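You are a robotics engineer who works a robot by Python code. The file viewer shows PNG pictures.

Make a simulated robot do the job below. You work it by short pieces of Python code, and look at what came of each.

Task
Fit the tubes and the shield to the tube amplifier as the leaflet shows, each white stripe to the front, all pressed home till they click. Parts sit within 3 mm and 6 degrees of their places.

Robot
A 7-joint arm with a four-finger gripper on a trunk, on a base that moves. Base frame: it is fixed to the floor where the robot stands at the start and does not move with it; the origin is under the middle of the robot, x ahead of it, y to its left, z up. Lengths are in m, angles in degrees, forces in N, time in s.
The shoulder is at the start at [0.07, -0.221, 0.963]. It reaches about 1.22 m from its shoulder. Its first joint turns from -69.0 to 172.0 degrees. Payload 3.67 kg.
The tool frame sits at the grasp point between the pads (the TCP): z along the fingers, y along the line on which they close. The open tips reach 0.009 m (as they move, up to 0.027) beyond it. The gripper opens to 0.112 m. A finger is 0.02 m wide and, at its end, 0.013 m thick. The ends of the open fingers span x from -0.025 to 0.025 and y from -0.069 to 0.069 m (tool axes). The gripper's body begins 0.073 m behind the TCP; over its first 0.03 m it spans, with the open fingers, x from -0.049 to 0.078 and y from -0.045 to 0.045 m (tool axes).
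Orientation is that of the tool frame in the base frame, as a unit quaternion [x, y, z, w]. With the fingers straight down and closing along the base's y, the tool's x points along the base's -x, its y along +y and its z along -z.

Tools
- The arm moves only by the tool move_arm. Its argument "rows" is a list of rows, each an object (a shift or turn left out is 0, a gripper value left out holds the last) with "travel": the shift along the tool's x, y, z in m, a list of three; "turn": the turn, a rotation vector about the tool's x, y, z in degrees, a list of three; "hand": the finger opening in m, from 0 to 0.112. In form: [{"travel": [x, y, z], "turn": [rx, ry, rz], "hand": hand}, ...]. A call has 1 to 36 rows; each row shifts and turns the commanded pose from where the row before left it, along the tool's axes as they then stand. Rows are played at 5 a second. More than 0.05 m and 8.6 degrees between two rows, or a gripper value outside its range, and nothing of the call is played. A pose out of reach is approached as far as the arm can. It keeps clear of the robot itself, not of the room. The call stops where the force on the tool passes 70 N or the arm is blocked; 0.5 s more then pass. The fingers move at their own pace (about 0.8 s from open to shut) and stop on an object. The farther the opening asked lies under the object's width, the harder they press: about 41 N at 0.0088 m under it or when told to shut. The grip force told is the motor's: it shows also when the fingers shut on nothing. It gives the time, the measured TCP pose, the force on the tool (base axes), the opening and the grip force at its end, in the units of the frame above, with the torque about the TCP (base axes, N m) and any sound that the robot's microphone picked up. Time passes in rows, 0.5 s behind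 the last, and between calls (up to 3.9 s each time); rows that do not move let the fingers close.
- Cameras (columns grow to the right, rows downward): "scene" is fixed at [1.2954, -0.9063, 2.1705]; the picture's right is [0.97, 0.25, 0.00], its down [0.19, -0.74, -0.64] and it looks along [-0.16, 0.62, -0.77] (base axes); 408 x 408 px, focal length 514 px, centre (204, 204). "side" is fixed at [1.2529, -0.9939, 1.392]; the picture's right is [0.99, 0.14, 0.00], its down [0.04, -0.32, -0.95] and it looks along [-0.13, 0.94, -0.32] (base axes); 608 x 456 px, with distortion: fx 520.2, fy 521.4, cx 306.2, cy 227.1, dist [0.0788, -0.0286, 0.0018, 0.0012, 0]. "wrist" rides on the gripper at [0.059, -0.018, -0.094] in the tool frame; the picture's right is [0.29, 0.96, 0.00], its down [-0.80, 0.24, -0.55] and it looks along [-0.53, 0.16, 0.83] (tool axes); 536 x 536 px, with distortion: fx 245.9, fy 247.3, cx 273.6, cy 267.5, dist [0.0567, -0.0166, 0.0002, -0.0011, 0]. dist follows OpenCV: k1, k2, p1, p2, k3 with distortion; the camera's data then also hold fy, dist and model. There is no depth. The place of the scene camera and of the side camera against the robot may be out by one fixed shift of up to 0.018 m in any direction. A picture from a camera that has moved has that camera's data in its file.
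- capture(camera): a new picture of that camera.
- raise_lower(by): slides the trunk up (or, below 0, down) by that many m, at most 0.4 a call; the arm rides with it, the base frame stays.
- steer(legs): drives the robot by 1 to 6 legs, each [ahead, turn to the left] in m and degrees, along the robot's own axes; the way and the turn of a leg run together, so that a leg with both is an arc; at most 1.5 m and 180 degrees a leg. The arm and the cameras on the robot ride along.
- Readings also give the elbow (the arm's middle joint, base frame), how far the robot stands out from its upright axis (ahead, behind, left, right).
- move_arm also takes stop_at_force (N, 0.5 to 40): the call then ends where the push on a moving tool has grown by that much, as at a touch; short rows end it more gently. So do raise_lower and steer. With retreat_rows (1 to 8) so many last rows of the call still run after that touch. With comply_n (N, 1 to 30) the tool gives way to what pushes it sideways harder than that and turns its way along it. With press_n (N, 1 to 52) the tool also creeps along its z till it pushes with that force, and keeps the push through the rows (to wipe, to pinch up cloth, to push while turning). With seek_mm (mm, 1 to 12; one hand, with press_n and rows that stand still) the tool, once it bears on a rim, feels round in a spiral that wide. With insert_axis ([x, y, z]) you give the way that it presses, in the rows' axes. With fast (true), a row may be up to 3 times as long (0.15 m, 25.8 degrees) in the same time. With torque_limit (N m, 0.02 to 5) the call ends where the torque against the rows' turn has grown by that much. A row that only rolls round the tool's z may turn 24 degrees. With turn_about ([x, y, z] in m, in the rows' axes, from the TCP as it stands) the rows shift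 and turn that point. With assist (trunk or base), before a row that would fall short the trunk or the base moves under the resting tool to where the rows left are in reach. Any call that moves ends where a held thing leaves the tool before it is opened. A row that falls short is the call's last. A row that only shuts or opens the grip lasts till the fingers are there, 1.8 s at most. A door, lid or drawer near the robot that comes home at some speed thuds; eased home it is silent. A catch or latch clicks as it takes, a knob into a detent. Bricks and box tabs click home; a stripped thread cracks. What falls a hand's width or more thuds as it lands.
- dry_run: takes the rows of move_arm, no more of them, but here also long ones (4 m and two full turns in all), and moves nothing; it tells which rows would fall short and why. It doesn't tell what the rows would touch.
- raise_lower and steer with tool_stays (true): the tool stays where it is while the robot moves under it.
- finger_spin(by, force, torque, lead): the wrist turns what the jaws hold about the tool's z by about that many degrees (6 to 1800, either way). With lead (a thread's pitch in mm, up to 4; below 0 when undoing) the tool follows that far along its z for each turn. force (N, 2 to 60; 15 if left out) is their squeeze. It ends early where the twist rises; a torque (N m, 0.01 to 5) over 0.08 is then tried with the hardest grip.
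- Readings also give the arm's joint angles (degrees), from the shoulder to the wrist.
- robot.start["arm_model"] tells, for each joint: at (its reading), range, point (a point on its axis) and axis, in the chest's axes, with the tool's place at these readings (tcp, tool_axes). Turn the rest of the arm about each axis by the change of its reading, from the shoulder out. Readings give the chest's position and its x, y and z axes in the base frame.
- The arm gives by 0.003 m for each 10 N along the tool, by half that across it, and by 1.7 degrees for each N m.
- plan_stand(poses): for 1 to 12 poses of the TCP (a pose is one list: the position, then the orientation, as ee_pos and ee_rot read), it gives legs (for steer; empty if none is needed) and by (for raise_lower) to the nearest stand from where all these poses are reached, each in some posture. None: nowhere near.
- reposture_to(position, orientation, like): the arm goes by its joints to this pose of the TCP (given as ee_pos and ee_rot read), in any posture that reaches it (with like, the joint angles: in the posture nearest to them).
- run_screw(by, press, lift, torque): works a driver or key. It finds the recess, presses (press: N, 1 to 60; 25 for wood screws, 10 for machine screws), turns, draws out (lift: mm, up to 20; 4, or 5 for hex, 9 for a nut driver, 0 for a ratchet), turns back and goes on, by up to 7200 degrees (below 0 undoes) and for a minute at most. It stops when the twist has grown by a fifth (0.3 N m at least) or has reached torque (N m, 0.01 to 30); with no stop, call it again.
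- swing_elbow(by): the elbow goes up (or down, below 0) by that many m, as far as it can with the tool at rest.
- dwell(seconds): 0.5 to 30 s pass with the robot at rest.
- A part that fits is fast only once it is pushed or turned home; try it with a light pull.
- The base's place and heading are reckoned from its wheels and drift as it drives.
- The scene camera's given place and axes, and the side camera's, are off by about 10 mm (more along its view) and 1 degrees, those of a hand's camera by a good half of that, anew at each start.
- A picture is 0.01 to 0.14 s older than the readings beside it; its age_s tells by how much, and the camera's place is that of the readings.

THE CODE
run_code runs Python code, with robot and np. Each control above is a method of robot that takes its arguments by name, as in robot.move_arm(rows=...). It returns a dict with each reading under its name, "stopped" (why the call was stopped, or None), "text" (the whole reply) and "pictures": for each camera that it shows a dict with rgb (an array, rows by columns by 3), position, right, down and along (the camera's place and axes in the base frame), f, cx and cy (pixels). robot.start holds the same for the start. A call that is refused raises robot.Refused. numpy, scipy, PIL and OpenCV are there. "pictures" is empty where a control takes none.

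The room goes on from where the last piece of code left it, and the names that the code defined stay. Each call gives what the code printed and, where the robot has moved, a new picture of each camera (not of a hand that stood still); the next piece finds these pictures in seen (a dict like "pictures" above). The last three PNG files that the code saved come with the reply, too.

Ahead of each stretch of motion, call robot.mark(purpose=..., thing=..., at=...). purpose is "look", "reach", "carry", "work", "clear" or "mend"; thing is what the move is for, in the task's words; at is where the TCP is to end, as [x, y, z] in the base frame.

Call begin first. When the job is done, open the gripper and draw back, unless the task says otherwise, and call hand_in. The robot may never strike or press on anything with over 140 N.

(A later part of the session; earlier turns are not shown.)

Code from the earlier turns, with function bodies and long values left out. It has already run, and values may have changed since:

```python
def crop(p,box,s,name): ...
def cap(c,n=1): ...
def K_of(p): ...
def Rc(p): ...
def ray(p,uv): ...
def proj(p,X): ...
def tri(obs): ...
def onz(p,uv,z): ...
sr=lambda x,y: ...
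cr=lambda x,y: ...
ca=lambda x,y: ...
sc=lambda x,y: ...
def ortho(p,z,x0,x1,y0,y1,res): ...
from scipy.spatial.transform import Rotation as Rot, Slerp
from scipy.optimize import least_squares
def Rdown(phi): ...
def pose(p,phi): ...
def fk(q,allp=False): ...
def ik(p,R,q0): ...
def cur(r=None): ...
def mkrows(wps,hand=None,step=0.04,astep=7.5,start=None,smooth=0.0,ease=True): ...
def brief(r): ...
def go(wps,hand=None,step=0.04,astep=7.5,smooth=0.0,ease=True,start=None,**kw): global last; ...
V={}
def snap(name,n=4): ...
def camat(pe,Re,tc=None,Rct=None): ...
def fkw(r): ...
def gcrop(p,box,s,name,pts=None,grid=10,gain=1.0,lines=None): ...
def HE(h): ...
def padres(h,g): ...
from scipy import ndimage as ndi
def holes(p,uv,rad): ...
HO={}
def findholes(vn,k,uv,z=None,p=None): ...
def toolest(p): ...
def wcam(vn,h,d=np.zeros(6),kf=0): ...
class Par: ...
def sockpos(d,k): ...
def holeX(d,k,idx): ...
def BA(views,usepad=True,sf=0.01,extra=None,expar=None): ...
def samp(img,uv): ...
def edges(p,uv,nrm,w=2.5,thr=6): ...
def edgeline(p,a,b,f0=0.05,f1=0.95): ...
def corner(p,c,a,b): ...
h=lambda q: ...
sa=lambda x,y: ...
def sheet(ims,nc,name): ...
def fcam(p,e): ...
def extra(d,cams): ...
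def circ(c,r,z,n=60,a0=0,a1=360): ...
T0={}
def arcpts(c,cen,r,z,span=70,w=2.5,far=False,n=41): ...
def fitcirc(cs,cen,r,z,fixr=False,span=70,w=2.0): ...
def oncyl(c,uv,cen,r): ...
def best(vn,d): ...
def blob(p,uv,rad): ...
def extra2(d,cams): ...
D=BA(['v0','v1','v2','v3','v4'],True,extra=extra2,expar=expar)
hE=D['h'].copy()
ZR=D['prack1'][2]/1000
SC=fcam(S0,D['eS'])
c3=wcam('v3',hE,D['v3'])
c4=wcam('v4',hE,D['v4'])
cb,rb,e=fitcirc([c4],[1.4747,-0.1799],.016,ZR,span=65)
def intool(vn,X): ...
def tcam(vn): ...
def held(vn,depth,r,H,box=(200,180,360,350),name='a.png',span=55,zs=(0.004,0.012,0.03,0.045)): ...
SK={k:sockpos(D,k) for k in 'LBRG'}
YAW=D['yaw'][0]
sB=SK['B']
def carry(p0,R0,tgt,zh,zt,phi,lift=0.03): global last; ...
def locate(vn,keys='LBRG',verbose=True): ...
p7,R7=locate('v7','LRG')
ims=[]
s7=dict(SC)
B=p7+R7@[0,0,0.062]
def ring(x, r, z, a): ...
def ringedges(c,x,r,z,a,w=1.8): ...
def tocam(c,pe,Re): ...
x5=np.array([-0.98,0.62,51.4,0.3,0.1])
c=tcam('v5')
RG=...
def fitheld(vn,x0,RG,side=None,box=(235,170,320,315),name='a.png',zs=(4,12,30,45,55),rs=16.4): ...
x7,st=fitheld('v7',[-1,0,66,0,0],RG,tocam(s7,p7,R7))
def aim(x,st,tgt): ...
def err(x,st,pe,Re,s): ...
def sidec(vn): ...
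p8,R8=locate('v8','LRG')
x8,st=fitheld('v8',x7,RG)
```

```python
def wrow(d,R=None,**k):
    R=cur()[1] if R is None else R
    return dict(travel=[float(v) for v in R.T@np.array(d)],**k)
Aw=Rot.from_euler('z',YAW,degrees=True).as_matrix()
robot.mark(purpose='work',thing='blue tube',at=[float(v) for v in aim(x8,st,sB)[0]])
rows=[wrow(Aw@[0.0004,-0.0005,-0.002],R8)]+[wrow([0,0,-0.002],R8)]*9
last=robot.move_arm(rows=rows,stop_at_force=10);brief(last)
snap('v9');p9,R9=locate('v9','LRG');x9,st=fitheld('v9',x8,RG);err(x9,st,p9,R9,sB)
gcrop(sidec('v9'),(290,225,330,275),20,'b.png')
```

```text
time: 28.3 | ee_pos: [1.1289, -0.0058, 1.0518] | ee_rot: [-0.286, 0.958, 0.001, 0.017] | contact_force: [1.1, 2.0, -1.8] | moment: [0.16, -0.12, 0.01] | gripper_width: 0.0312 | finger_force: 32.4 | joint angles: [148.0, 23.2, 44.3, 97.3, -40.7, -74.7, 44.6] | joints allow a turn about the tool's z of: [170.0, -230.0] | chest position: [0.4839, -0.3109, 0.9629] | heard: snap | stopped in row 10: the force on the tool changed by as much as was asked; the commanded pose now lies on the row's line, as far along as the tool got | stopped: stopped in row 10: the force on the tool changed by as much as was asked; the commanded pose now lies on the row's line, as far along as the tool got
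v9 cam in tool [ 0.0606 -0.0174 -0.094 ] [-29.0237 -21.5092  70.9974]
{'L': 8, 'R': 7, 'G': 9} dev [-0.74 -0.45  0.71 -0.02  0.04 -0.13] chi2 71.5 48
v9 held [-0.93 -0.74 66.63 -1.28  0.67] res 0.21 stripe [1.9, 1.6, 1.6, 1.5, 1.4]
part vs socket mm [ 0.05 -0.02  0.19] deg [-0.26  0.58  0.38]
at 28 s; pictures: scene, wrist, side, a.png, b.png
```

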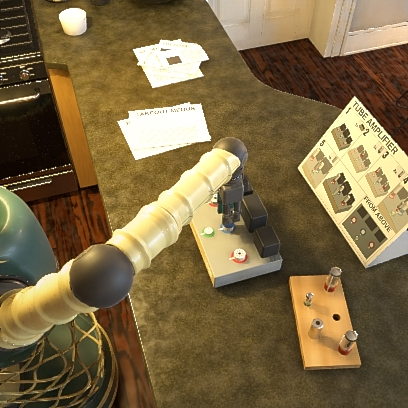

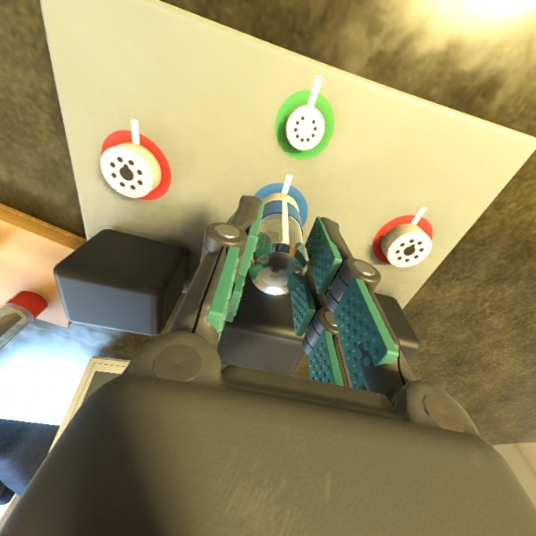

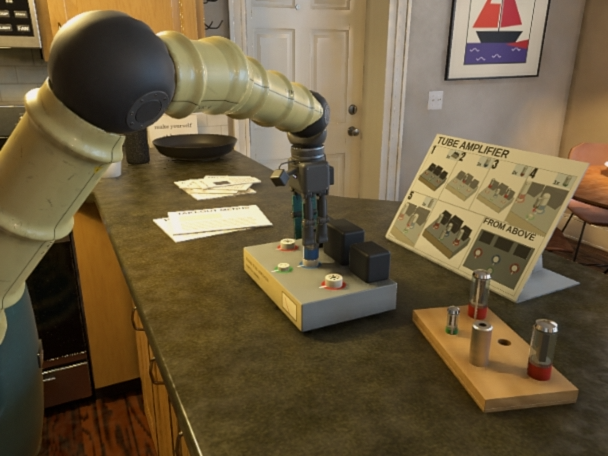

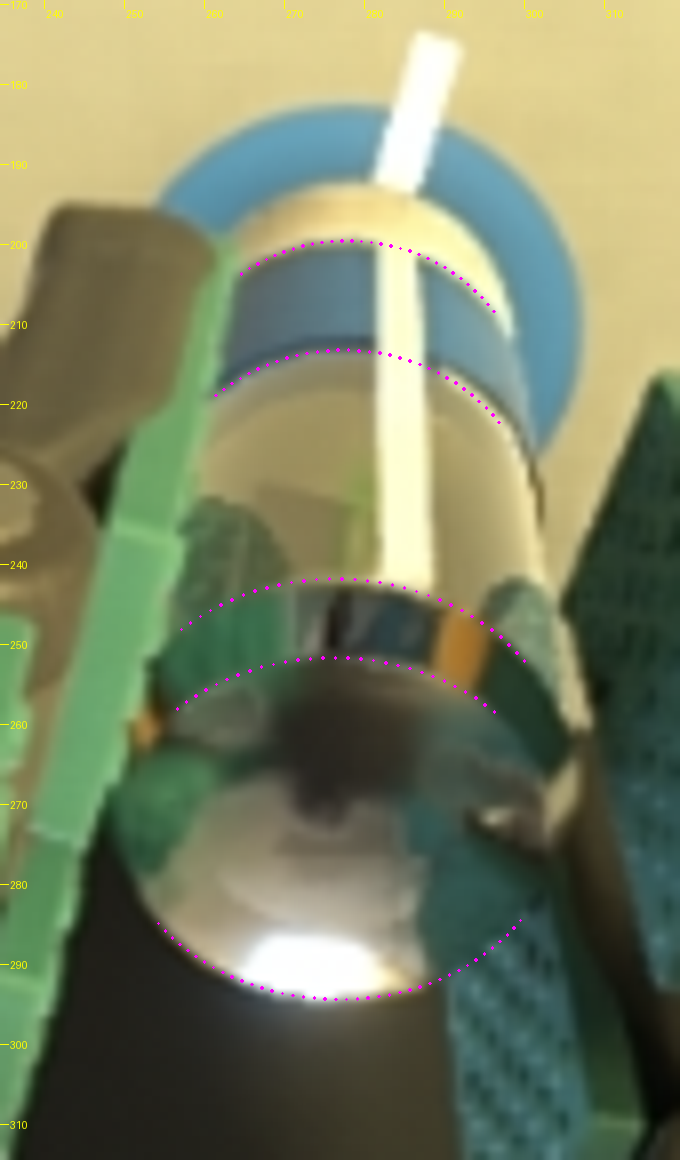

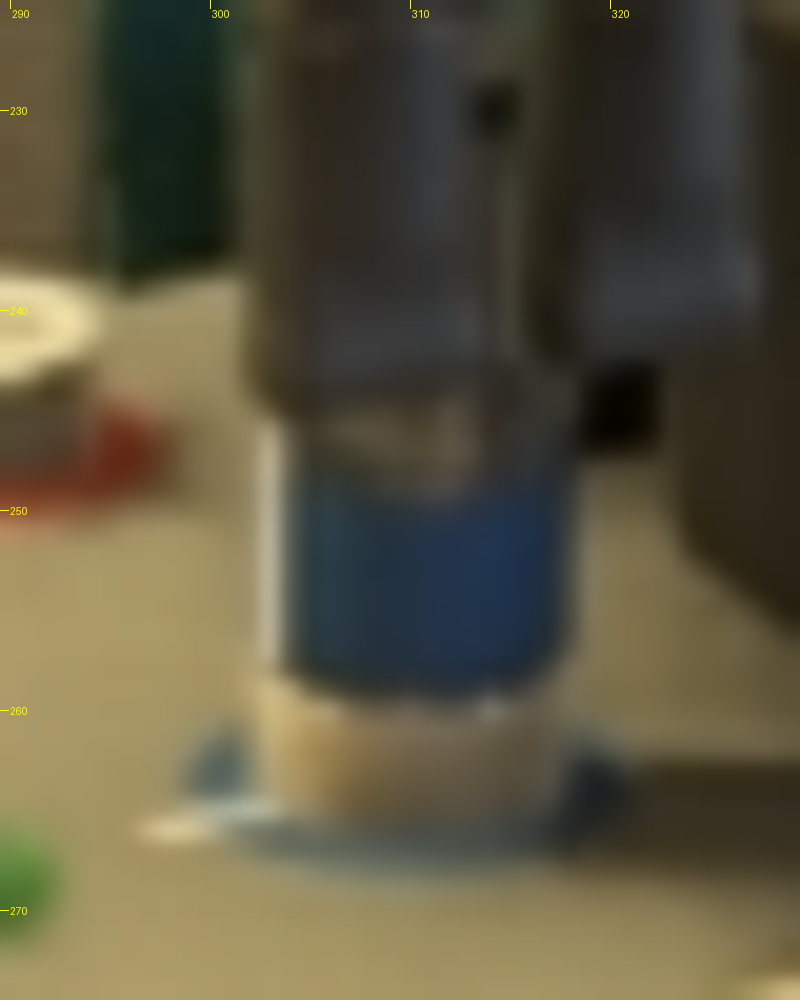

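```python
def pull(d=0.001):
    global last
    last=robot.move_arm(rows=[wrow([0,0,d/2]),wrow([0,0,d/2]),{},{},{}]);brief(last)
pull()
snap('v10');p10,R10=locate('v10','LRG');x10,st=fitheld('v10',x9,RG,name=None);err(x10,st,p10,R10,sB)
# rack parts from the views already taken
c5=wcam('v5',hE)
for k,r0 in[('redA',.0161),('redB',.0161),('green',.0100)]:
    print(k,[fitcirc([c],T0[k+' top'][0],r0,ZR,True,span=55) for c in (c3,c4)])
cA=fitcirc([c3,c4],T0['redA top'][0],.0161,ZR,True,span=55)[0]
def stripe(c,cen,r,z,a0,w=30):
    a=np.linspace(a0-w,a0+w,241);S=samp(c['rgb'],proj(c,circ(cen,r,z,241,a0-w,a0+w)))[:,2];i=S.argmax();l,_=ndi.label(S>(S.max()+np.median(S))/2);return round(float(a[l==l[i]].mean()),1)
print(cA,[[stripe(c,cA,.0164,ZR+z,250) for z in(.005,.012,.018)] for c in (c3,c4,SC)])
cBr=2*cb-cA;print(cBr,[stripe(c3,cBr,.0164,ZR+z,183) for z in(.005,.012,.018,.05)])
```

```text
time: 29.4 | ee_pos: [1.1288, -0.0058, 1.0519] | ee_rot: [-0.286, 0.958, 0.001, 0.017] | contact_force: [3.7, 3.1, -3.9] | mean force: [3.72, 2.3, -3.88] | moment: [0.14, -0.17, -0.02] | gripper_width: 0.0312 | finger_force: 32.0 | joint angles: [148.0, 23.2, 44.3, 97.4, -40.7, -74.7, 44.6] | joints allow a turn about the tool's z of: [170.0, -230.0] | chest position: [0.4842, -0.3108, 0.963] | stopped: None
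v10 cam in tool [ 0.0606 -0.0174 -0.0939] [-28.9938 -21.5372  70.9983]
{'L': 8, 'R': 7, 'G': 9} dev [-0.73 -0.41  0.69 -0.06  0.03 -0.14] chi2 78.7 48
v10 held [-0.9  -0.76 66.57 -1.25  0.73] res 0.21 stripe [2.1, 1.9, 1.8, 1.5, 1.5]
part vs socket mm [ 0.13 -0.05  0.28] deg [-0.26  0.61  0.56]
redA [(array([ 1.4464, -0.0935]), np.float64(0.01609999454808457), np.float64(0.09985182020034837)), (array([ 1.4462, -0.0938]), np.float64(0.016100023490550112), np.float64(0.05671054205652615))]
redB [(array([ 1.5059, -0.2646]), np.float64(0.01609993923319705), np.float64(0.11985311132508766)), (array([ 1.5054, -0.2653]), np.float64(0.016100129594130128), np.float64(0.13522882319589105))]
green [(array([ 1.3945, -0.1587]), np.float64(0.01000000131285815), np.float64(0.12683855011564985)), (array([ 1.394 , -0.1604]), np.float64(0.009999926042607342), np.float64(0.06529940053468485))]
[ 1.4463 -0.0937] [[248.1, 248.0, 248.5], [248.5, 249.0, 248.8], [247.6, 247.4, 247.4]]
[ 1.5045 -0.2647] [208.2, 176.9, 176.5, 176.5]
at 29 s; pictures: scene, wrist, side
```

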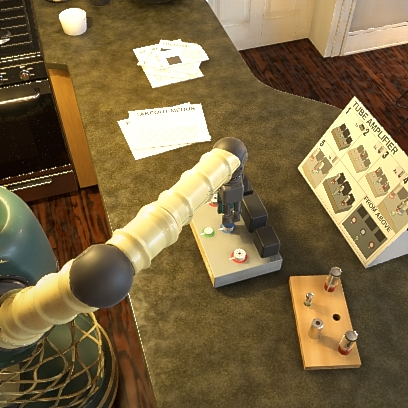

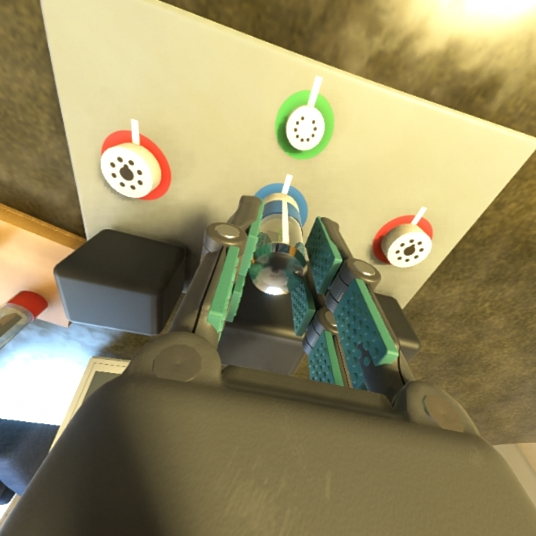

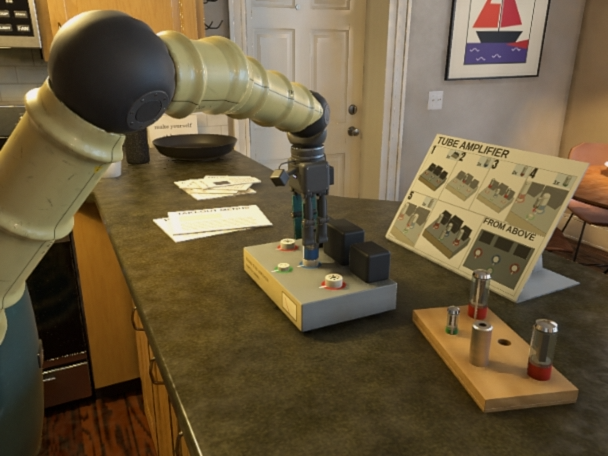

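```python
print(onz(SC,(516,303),0.909),onz(SC,(385,237),0.909))
def leave(p0,R0,thing0,thing1,tgt,zg,zh,zt,phi,hand=0.056):
    global last
    robot.mark(purpose='clear',thing=thing0,at=[float(p0[0]),float(p0[1]),float(p0[2]+0.03)])
    last=robot.move_arm(rows=[{'hand':hand},wrow([0,0,0.012],R0),wrow([0,0,0.018],R0)]);brief(last)
    robot.mark(purpose='reach',thing=thing1,at=[float(tgt[0]),float(tgt[1]),float(zg)])
    p1,R1=cur();tgt=np.array(tgt[:2]);d=tgt-p1[:2];u=d/np.linalg.norm(d);sl=Slerp([0,1],Rot.from_matrix([R1,Rdown(phi)]))
    go([(np.r_[p1[:2],zt-0.008],R1),(np.r_[p1[:2]+u*0.03,zt],sl(0.1).as_matrix()),(np.r_[tgt-u*0.06,zt-0.005],sl(0.85).as_matrix()),(np.r_[tgt,zh+0.015],phi),(np.r_[tgt,zh],phi)],smooth=0.7)
leave(p10,R10,'blue tube','red tube',cA,0.998,1.055,1.12,248.5)
snap('v11')
def rackloc(vn,cen,r,a0,span=55,zs=(.006,.012,.03,.045)):
    c=wcam(vn,hE);cc,_,e=fitcirc([c],cen,r,ZR,True,span=span,w=3);s=[stripe(c,cc,r+.0003,ZR+z,a0) for z in zs];pe,Re=toolest(V[vn])
    print('centre',cc,round(e,2),'stripe',s,'tool',pe,'in tool',intool(vn,np.r_[cc,ZR])*1000)
    gcrop(c,(220,150,340,300),7,'a.png',proj(c,circ(cc,r,ZR,49)));return cc,float(np.median(s))
cA1,aA=rackloc('v11',cA,.0161,248.5)
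```

```text
[1.5372 0.0081 0.909 ] [1.2822 0.3461 0.909 ]
time: 31.6 | ee_pos: [1.1281, -0.0068, 1.0856] | ee_rot: [-0.287, 0.958, 0.0, 0.014] | contact_force: [0.0, -0.4, 0.5] | moment: [0.0, -0.03, 0.02] | gripper_width: 0.0561 | finger_force: 0.1 | joint angles: [149.4, 22.6, 44.7, 94.8, -38.8, -78.0, 43.1] | joints allow a turn about the tool's z of: [170.0, -230.0] | chest position: [0.4839, -0.3109, 0.9629] | stopped: None
time: 34.5 | ee_pos: [1.445, -0.0933, 1.0533] | ee_rot: [-0.562, 0.827, -0.002, 0.001] | contact_force: [0.5, 0.2, -0.1] | moment: [-0.01, 0.0, -0.02] | gripper_width: 0.0561 | finger_force: 0.0 | joint angles: [127.6, 27.2, 47.6, 55.5, -51.0, -92.1, -19.8] | joints allow a turn about the tool's z of: [230.0, -150.0] | chest position: [0.4836, -0.3105, 0.9634] | stopped: None
v11 cam in tool [ 0.06   -0.0176 -0.0949] [-28.7565 -21.4746  71.1625]
centre [ 1.446  -0.0918] 0.12 stripe [248.5, 249.2, 249.5, 250.1] tool [ 1.4449 -0.0937  1.0532] in tool [ -2.4471   0.2358 124.5454]
at 34 s; pictures: scene, wrist, side, a.png
```

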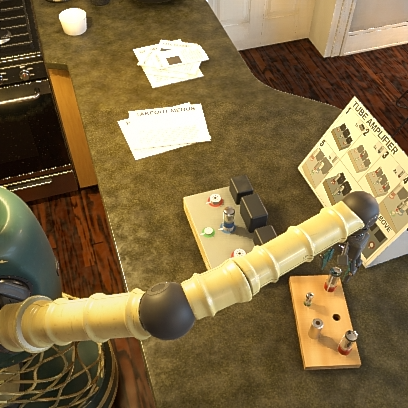

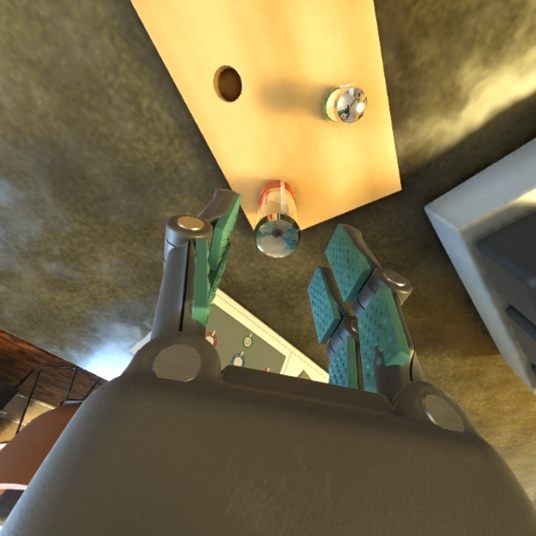

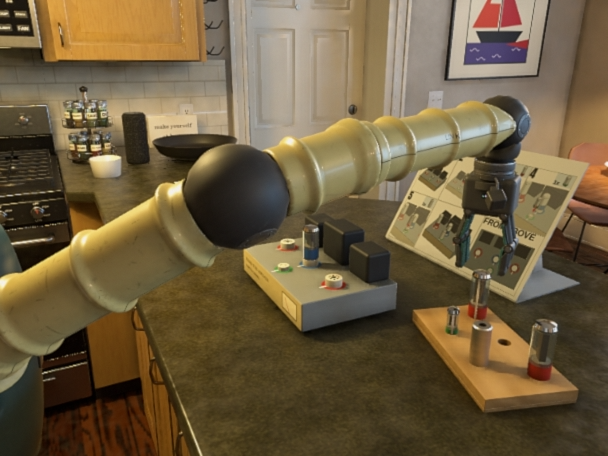

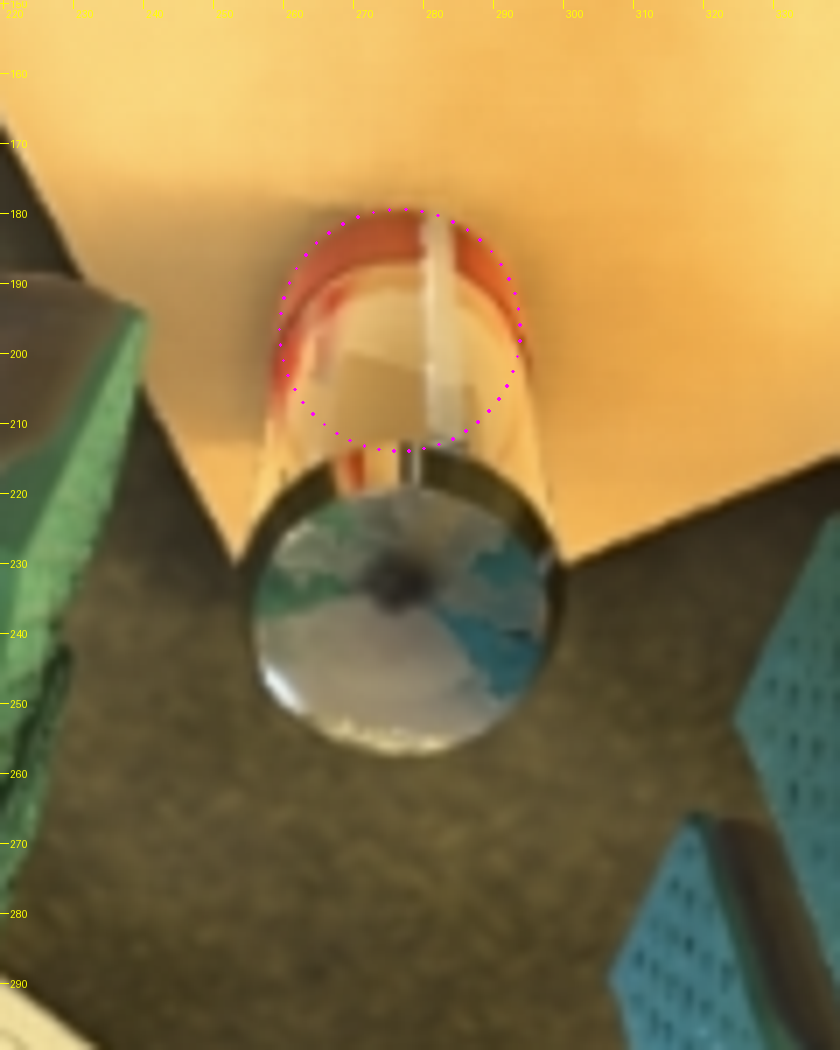

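```python
def grasp(vn,cen,phi,zg,r,hand1,hand2,tag,span=55):
    global last
    go([(np.r_[cen,zg],phi)],hand=hand1,step=0.02,start=toolest(V[vn]))
    snap(tag+'o');c=wcam(tag+'o',hE);cc,_,e=fitcirc([c],cen,r,ZR,True,span=span,w=3);pe,Re=toolest(V[tag+'o']);d=np.r_[cc-pe[:2],0];print('offset',d*1000,e,'depth',pe[2]-ZR)
    if np.linalg.norm(d)>0.0025 or e>0.3: print('check first');return
    last=robot.move_arm(rows=[wrow(d*0.7,Re,hand=2*r+0.004),{'hand':hand2},{},{}]);brief(last);snap(tag+'g');return pe[2]-ZR
dep=grasp('v11',[1.4461,-0.0921],249,0.996,.0161,0.05,0.022,'A')
RGr=[[g[0],g[1]+(20 if g[1]>50 else 0),g[2]] for g in RG]
xA,st=fitheld('Ag',[0,0,dep*1000,0,0],RGr,box=(235,170,320,325),zs=(4,12,30,50,70))
```

```text
time: 36.0 | ee_pos: [1.4457, -0.0936, 0.9969] | ee_rot: [-0.565, 0.825, 0.002, 0.002] | contact_force: [0.1, 0.0, 0.1] | moment: [0.01, 0.03, -0.02] | gripper_width: 0.05 | finger_force: 0.1 | joint angles: [126.1, 28.7, 46.0, 59.8, -51.0, -86.9, -19.0] | joints allow a turn about the tool's z of: [240.0, -160.0] | chest position: [0.4833, -0.3105, 0.9634] | stopped: None
Ao cam in tool [ 0.0592 -0.0173 -0.0933] [-28.8088 -21.4748  70.9659]
offset [-0.8425  0.8994  0.    ] 0.07397301379705179 depth 0.06739462328947121
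time: 37.4 | ee_pos: [1.4454, -0.0922, 0.9966] | ee_rot: [-0.568, 0.823, 0.004, 0.002] | contact_force: [-0.9, -0.1, 1.2] | mean force: [-0.12, -0.02, 0.88] | moment: [0.02, 0.02, 0.01] | gripper_width: 0.0314 | finger_force: 36.4 | joint angles: [125.9, 28.6, 46.1, 59.6, -50.8, -86.9, -19.5] | joints allow a turn about the tool's z of: [230.0, -160.0] | chest position: [0.4832, -0.3104, 0.9634] | stopped: None
Ag cam in tool [ 0.0581 -0.0186 -0.0936] [-28.8939 -21.3657  70.85  ]
Ag held [ 1.47 -0.45 69.23 -1.58  0.44] res 0.59 stripe [0.0, -0.4, -26.2, -3.6, -5.8]
at 37 s; pictures: scene, wrist, side, a.png
```

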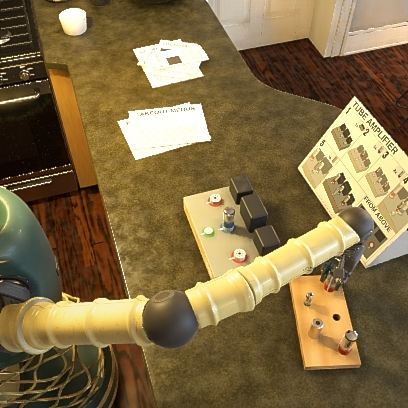

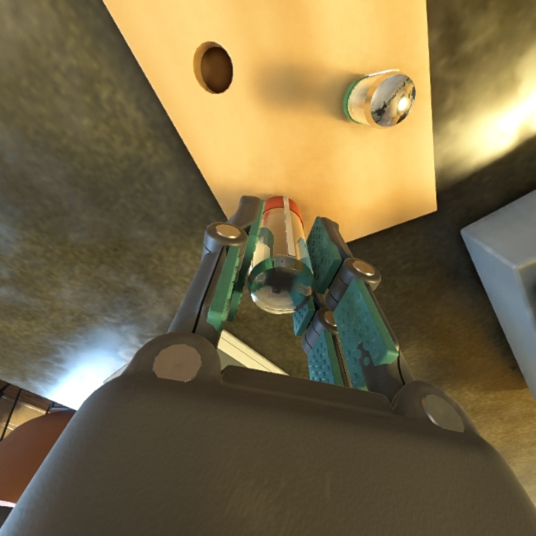

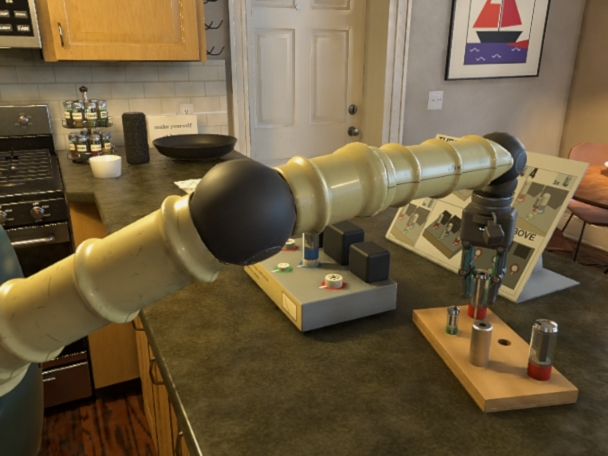

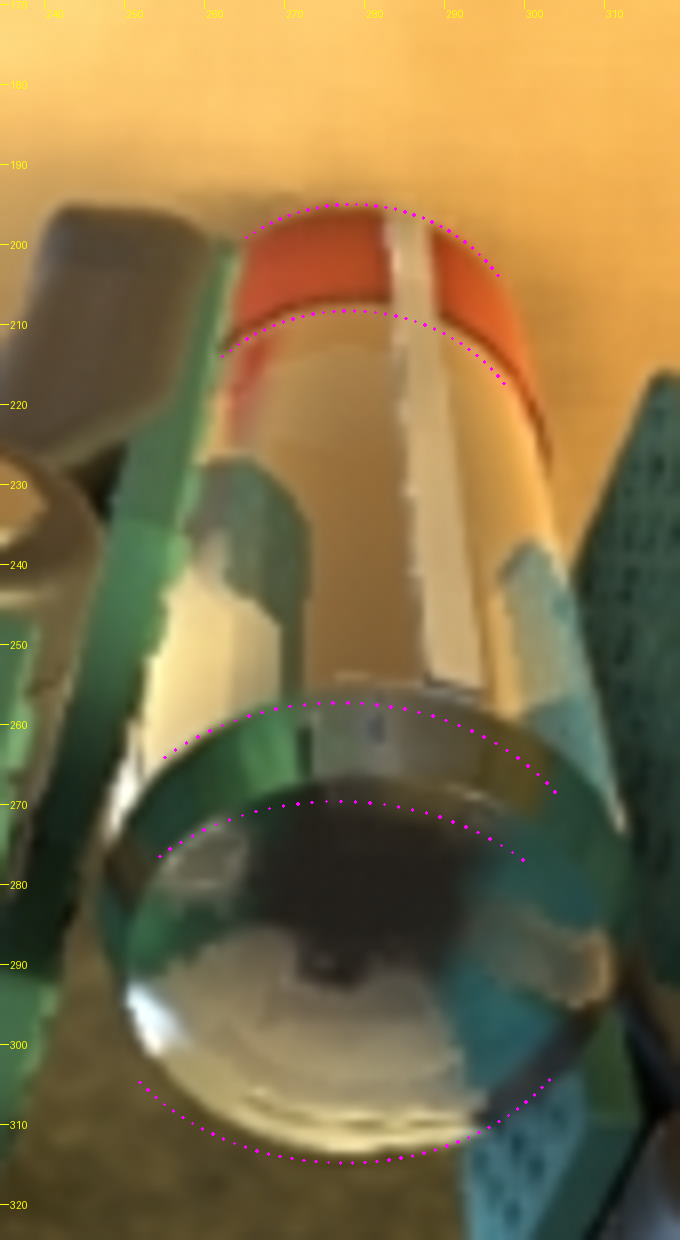

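```python
def uprightx(vn,r,span=55):
    c=wcam(vn,hE);pe,Re=toolest(V[vn]);cc=fitcirc([c],pe,r,ZR,True,span=span,w=3)[0];A=Rdown(0)@Re.T;b=A@(np.r_[cc,ZR]-pe)*1000;u=A@[0,0,1]
    return np.array([b[0],b[1],-b[2],np.degrees(u[0]),np.degrees(u[1])])
def ringscore(c,x,g):
    uv=proj(c,ring(x,*g));t=np.gradient(uv,axis=0);nr=np.c_[-t[:,1],t[:,0]];nr/=np.linalg.norm(nr,axis=1)[:,None]
    return np.linalg.norm(samp(c['rgb'],uv+.5*nr)-samp(c['rgb'],uv-.5*nr),axis=1).mean()
xo=uprightx('Ao',.0161);c=tcam('Ao');dzs=np.arange(15,23,.25)
sc_=[sum(ringscore(c,xo,[g[0],g[1]+dz,g[2]]) for g in RG[2:]) for dz in dzs];dz=dzs[np.argmax(sc_)];print(xo,dz)
RGr=[[g[0],g[1]+(dz if g[1]>50 else 0),g[2]] for g in RG]
BX=(235,170,320,325)
fitheld('Ao',xo,RGr,box=BX,zs=(4,8,12,16),name=None)
xA,st=fitheld('Ag',[0.6,-0.4,dep*1000,0,0],RGr,box=BX,zs=(4,8,12,16),name='b.png')
sL=SK['L'];robot.mark(purpose='carry',thing='red tube',at=[float(v) for v in aim(xA,st,sL)[0]])
def slowlift(R):
    global last
    last=robot.move_arm(rows=[wrow([0,0,d],R) for d in(.001,.002,.002,.003,.003,.003,.004,.005)]);brief(last)
slowlift(toolest(V['Ag'])[1])
snap('Al');xA,st=fitheld('Al',xA,RGr,box=BX,zs=(4,8,12,16));gcrop(sidec('Al'),(455,260,505,325),14,'c.png')
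```

```text
[-0.2325 -1.079  67.3969 -0.2538 -0.0304] 18.75
Ao held [ 0.1  -1.09 67.53 -0.61 -0.06] res 0.39 stripe [1.5, 1.4, 1.5, 1.1]
Ag held [ 1.78 -0.11 67.65 -0.54 -0.46] res 0.36 stripe [-0.5, 0.5, 0.0, 0.1]
time: 39.5 | ee_pos: [1.447, -0.0929, 1.0183] | ee_rot: [-0.568, 0.823, 0.003, 0.002] | contact_force: [0.4, -0.5, -0.4] | moment: [0.0, -0.04, 0.01] | gripper_width: 0.0314 | finger_force: 36.4 | joint angles: [126.8, 27.9, 46.0, 57.9, -50.1, -88.6, -20.3] | joints allow a turn about the tool's z of: [230.0, -150.0] | chest position: [0.4835, -0.3104, 0.9634] | stopped: None
Al cam in tool [ 0.059  -0.0174 -0.0938] [-28.9461 -21.423   70.9896]
Al held [ 1.74 -0.15 67.55 -0.54 -0.43] res 0.31 stripe [0.1, 0.6, 0.1, 0.2]
at 39 s; pictures: scene, wrist, side, b.png, a.png, c.png
```

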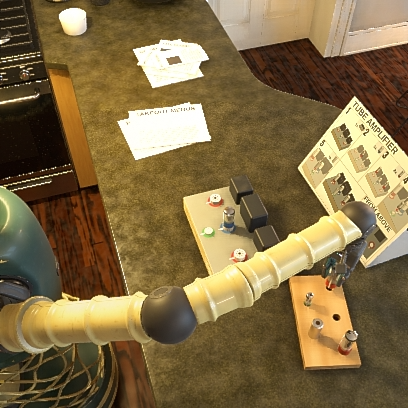

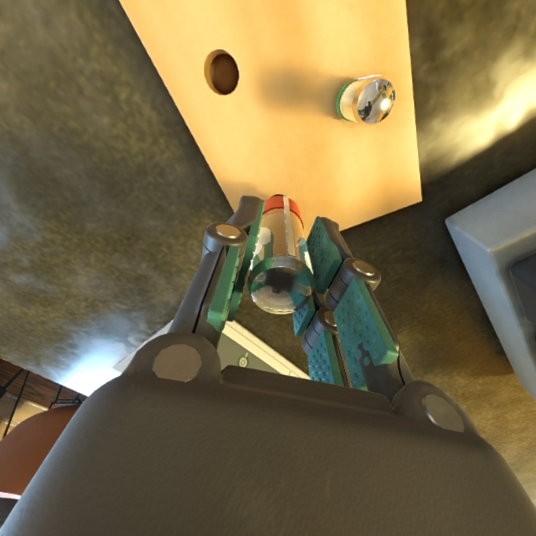

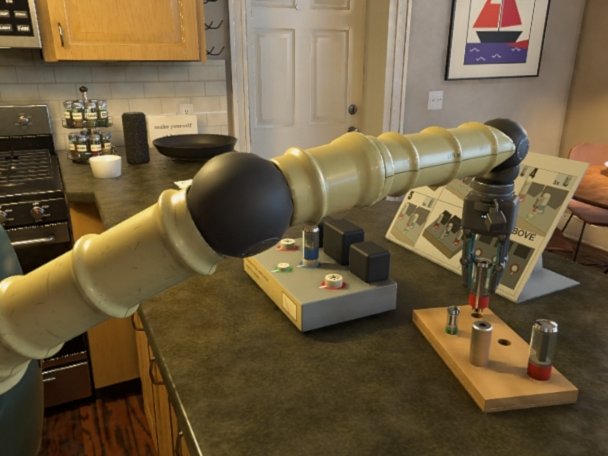

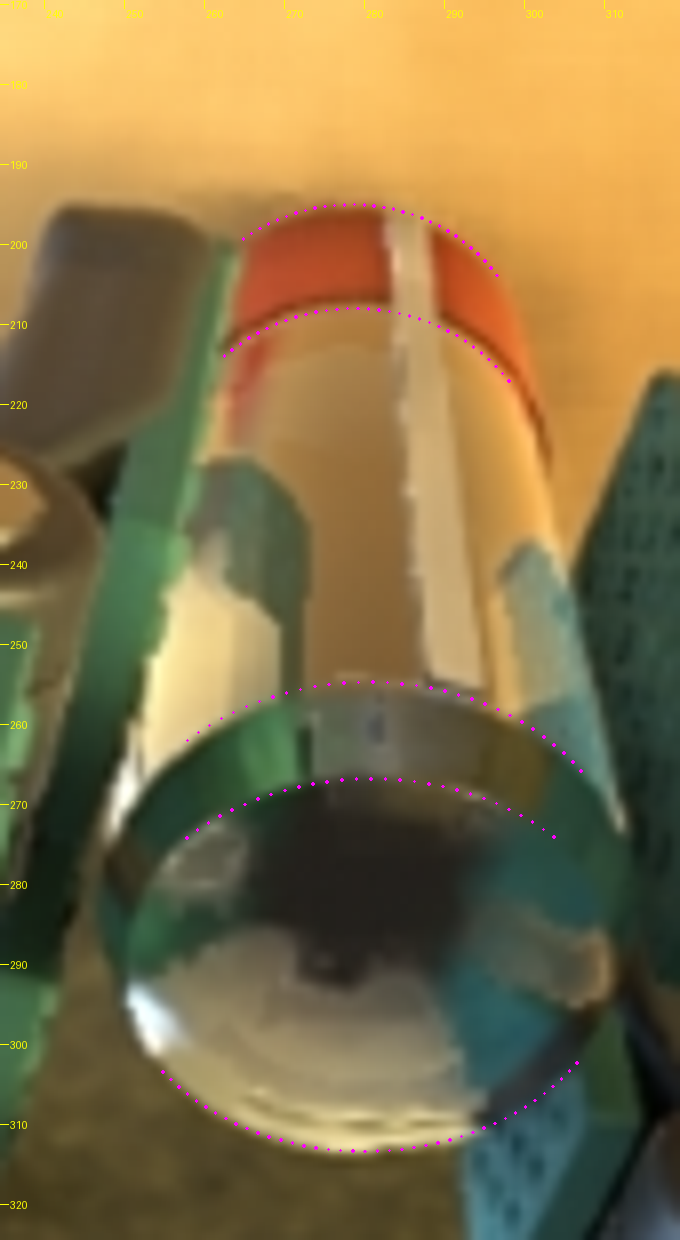

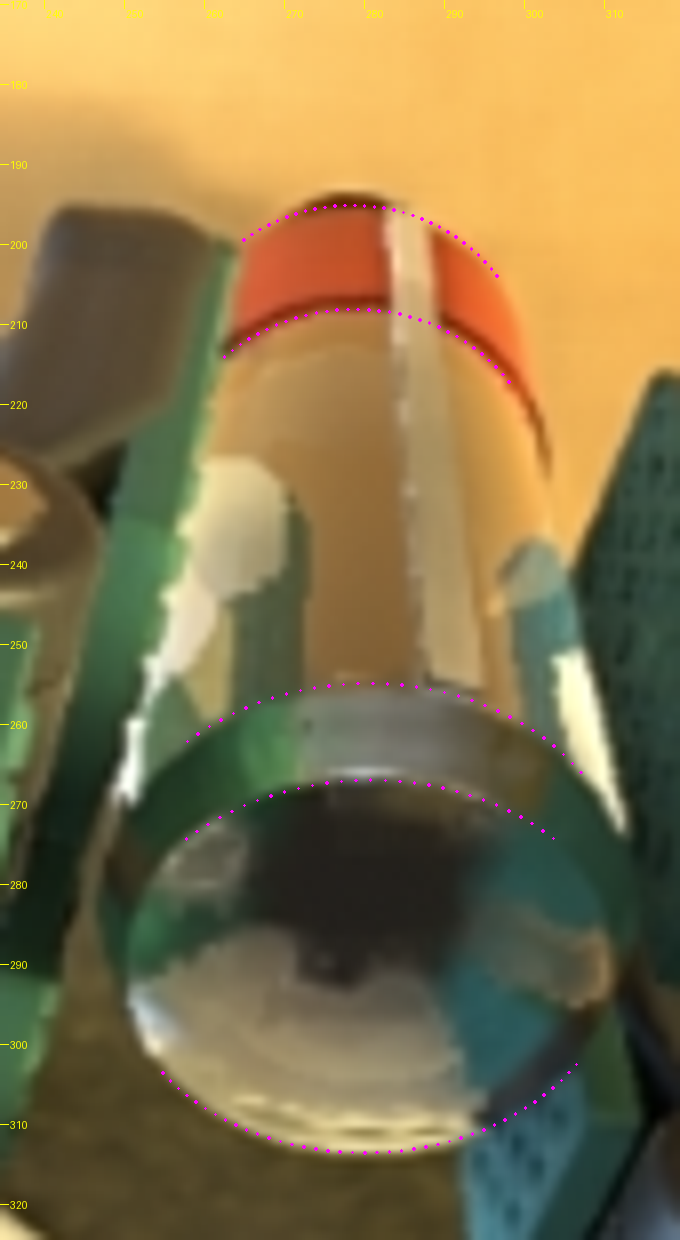

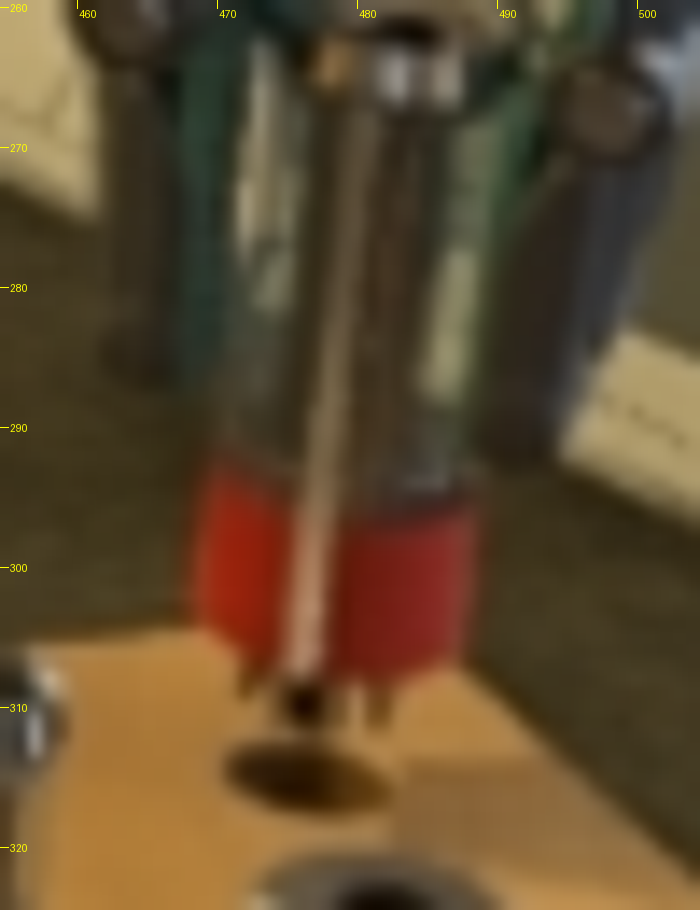

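```python
def carry2(p0,R0,pt,Rt,zt,step=0.036):
    d=np.r_[pt[:2]-p0[:2],0];u=d/np.linalg.norm(d);sl=Slerp([0,1],Rot.from_matrix([R0,Rt]))
    go([(np.r_[p0[:2],zt-0.04],R0),(np.r_[p0[:2]+u[:2]*0.05,zt],sl(0.12).as_matrix()),(np.r_[pt[:2]-u[:2]*0.012,zt],sl(0.97).as_matrix()),(np.r_[pt[:2],zt-0.02],Rt),(pt,Rt)],start=(p0,R0),smooth=0.7,step=step)
carry2(*toolest(V['Al']),*aim(xA,st,sL+[0,0,0.026]),1.17)
snap('Ah');pA,RA=locate('Ah','RG');xA,st=fitheld('Ah',xA,RGr,box=BX,zs=(4,8,12,16,40,60));err(xA,st,pA,RA,sL)
def sideview(vn,x,pe,Re,s,r=16.1,name='b.png'):
    sc=sidec(vn);u,v=proj(sc,s)[0].astype(int)
    gcrop(sc,(u-20,v-32,u+20,v+16),20,name,np.vstack([proj(tocam(sc,pe,Re),ring(x,r,0,np.arange(0,360,15))),proj(sc,circ(s,r/1000,s[2],25))]))
sideview('Ah',xA,pA,RA,sL)
```

```text
time: 43.7 | ee_pos: [1.0684, 0.0829, 1.0788] | ee_rot: [-0.293, 0.956, 0.003, 0.004] | contact_force: [0.1, 0.5, -0.9] | moment: [0.0, 0.0, 0.02] | gripper_width: 0.0314 | finger_force: 36.4 | joint angles: [146.9, 13.9, 48.2, 90.6, -33.9, -76.5, 46.3] | joints allow a turn about the tool's z of: [160.0, -240.0] | chest position: [0.4831, -0.3103, 0.9631] | stopped: None
Ah cam in tool [ 0.0609 -0.0179 -0.0946] [-28.9825 -21.3165  71.0029]
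{'R': 0, 'G': 9} dev [-0.78 -0.59 -0.19 -0.02  0.04 -0.04] chi2 7.9 18
Ah held [ 1.5  -0.21 67.82 -0.58 -0.53] res 0.3 stripe [-0.4, 0.0, -0.5, -0.2, -0.5, 0.0]
part vs socket mm [ 0.3  -2.22 25.32] deg [ 0.24 -0.16 -0.58]
at 44 s; pictures: scene, wrist, side, a.png, b.png
```

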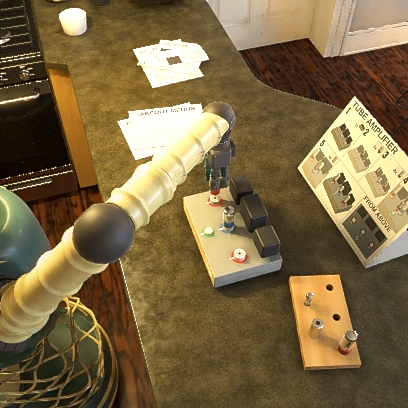

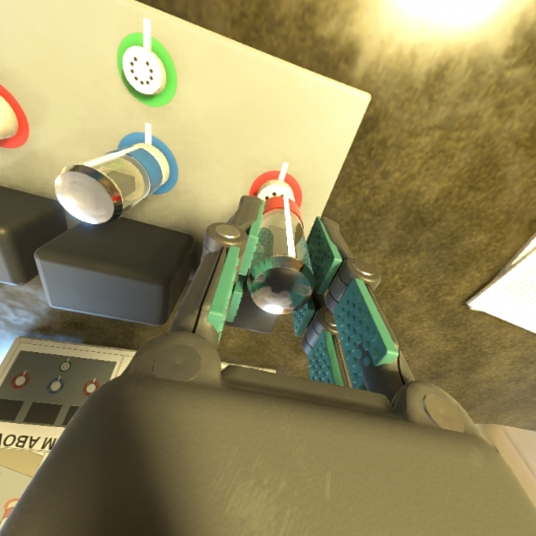

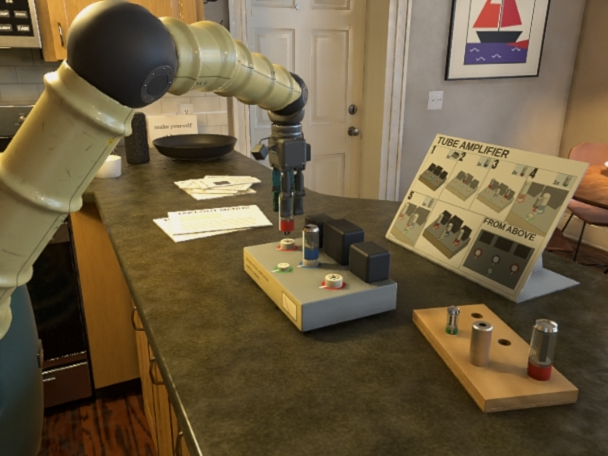

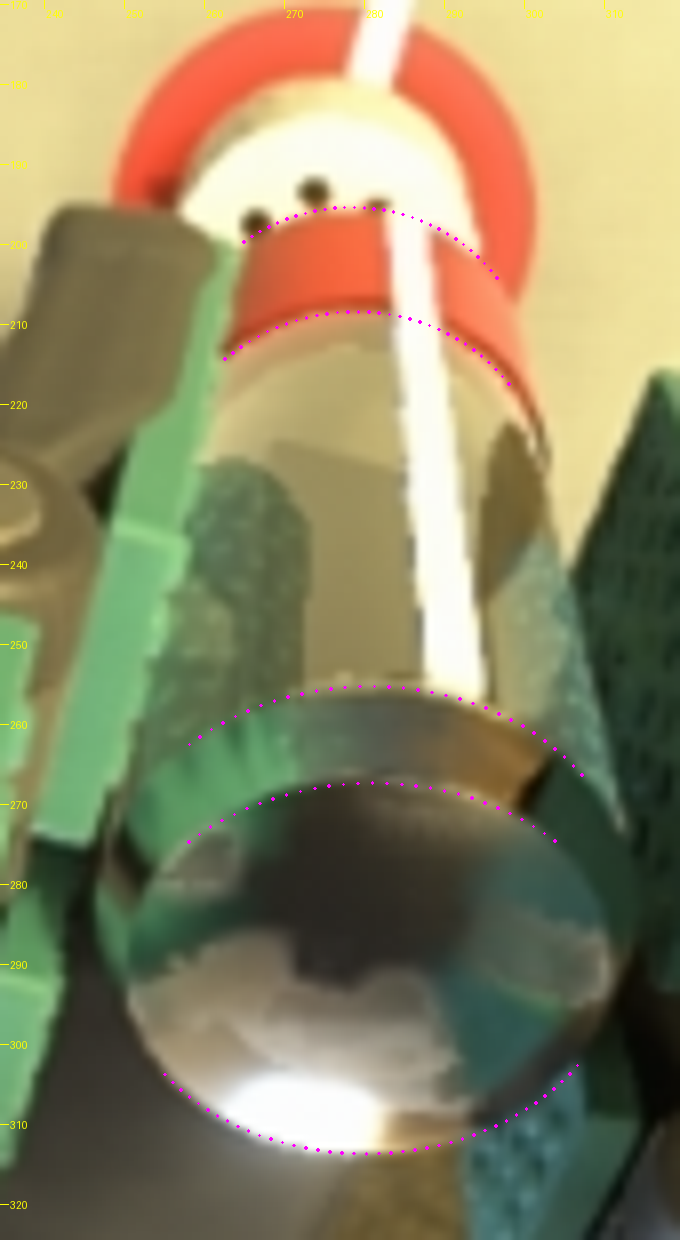

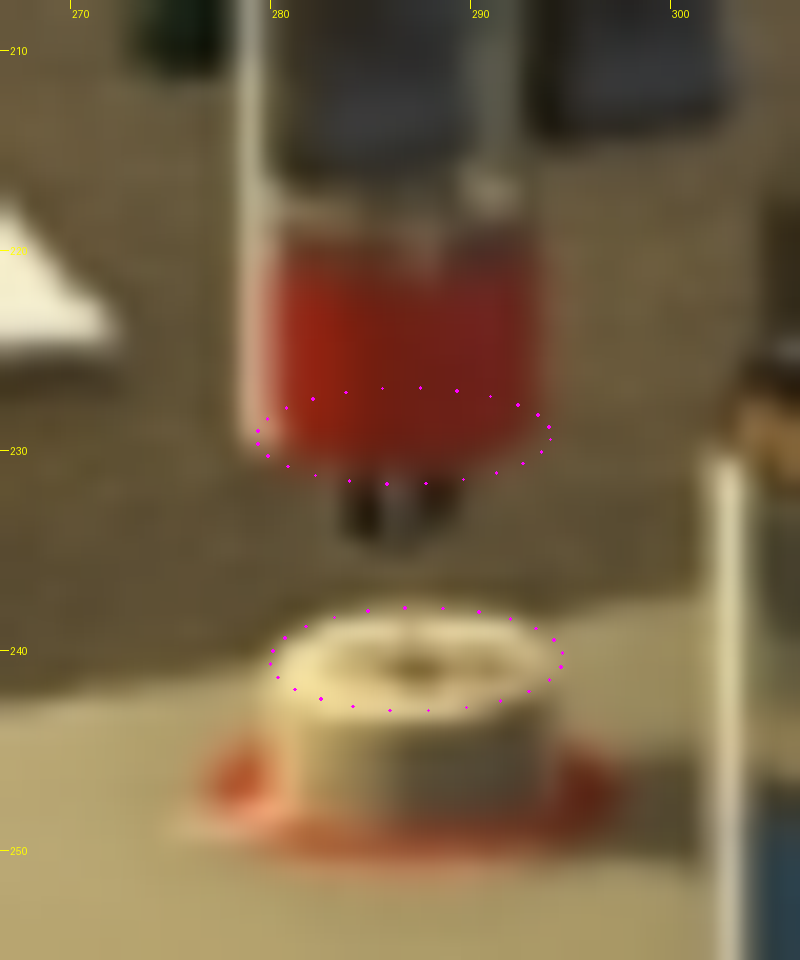

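```python
pr_=proj(wcam('Ah',hE,V['Ah']['d']),holeX(D,'L',[0,1]));print(pr_)
assert np.abs(pr_-[[273.7,193.3],[266.4,197.3]]).max()<1.0
def insert(e,R,force=12,over=0.004,stepz=0.002):
    global last
    n=int(np.ceil((e[2]/1000+over)/stepz));dz=(e[2]/1000+over)/n
    rows=[wrow(Aw@[-e[0]/1000,-e[1]/1000,-dz],R)]+[wrow([0,0,-dz],R)]*(n-1)
    last=robot.move_arm(rows=rows,stop_at_force=force);brief(last)
ZS=(4,8,12,16,40,60)
go([aim(xA,st,sL+[0,0,0.016])],start=(pA,RA),step=0.008)
snap('Ai');pA,RA=locate('Ai','G');xA,st=fitheld('Ai',xA,RGr,box=BX,zs=ZS,name=None);e,a=err(xA,st,pA,RA,sL)
assert np.hypot(*e[:2])<1.6
robot.mark(purpose='work',thing='red tube',at=[float(v) for v in aim(xA,st,sL)[0]])
insert(e,RA)
snap('Aj');pA,RA=locate('Aj','G');xA,st=fitheld('Aj',xA,RGr,box=BX,zs=ZS);e,a=err(xA,st,pA,RA,sL);sideview('Aj',xA,pA,RA,sL)
```

```text
[[274.1587 193.8204]
 [266.8791 197.8   ]]
time: 44.7 | ee_pos: [1.0708, 0.0804, 1.0704] | ee_rot: [-0.298, 0.955, 0.005, 0.004] | contact_force: [-0.3, 0.5, -1.0] | moment: [-0.02, 0.01, -0.01] | gripper_width: 0.0314 | finger_force: 35.7 | joint angles: [146.6, 14.1, 47.8, 91.3, -34.3, -75.8, 45.8] | joints allow a turn about the tool's z of: [160.0, -240.0] | chest position: [0.4831, -0.3102, 0.963] | stopped: None
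Ai cam in tool [ 0.0605 -0.0162 -0.094 ] [-28.6852 -21.4794  71.0982]
{'G': 9} dev [-0.72 -1.14  0.12 -0.05  0.04 -0.02] chi2 12.3 18
Ai held [ 1.32 -0.2  67.84 -0.47 -0.57] res 0.3 stripe [-0.8, -0.2, -0.9, -0.4, -0.6, 0.1]
part vs socket mm [-0.42  0.95 16.85] deg [ 0.24 -0.03 -0.26]
time: 47.2 | ee_pos: [1.0687, 0.0812, 1.0528] | ee_rot: [-0.296, 0.955, 0.004, 0.005] | contact_force: [3.4, -0.8, 4.7] | moment: [-0.14, -0.13, 0.01] | gripper_width: 0.0314 | finger_force: 36.5 | joint angles: [145.7, 14.3, 47.8, 92.7, -35.5, -74.0, 46.8] | joints allow a turn about the tool's z of: [160.0, -240.0] | chest position: [0.4833, -0.3104, 0.9639] | heard: snap | stopped: None
Aj cam in tool [ 0.0585 -0.0189 -0.0941] [-28.8793 -21.4599  70.9088]
{'G': 9} dev [-0.32 -0.35 -0.29  0.    0.01  0.  ] chi2 11.4 18
Aj held [ 1.74 -0.49 67.59 -0.75 -0.28] res 0.43 stripe [0.6, 0.9, 0.6, 0.8, 0.2, 0.6]
part vs socket mm [-0.74 -0.25 -0.82] deg [ 0.01 -0.12  0.74]
at 47 s; pictures: scene, wrist, side, a.png, b.png
```

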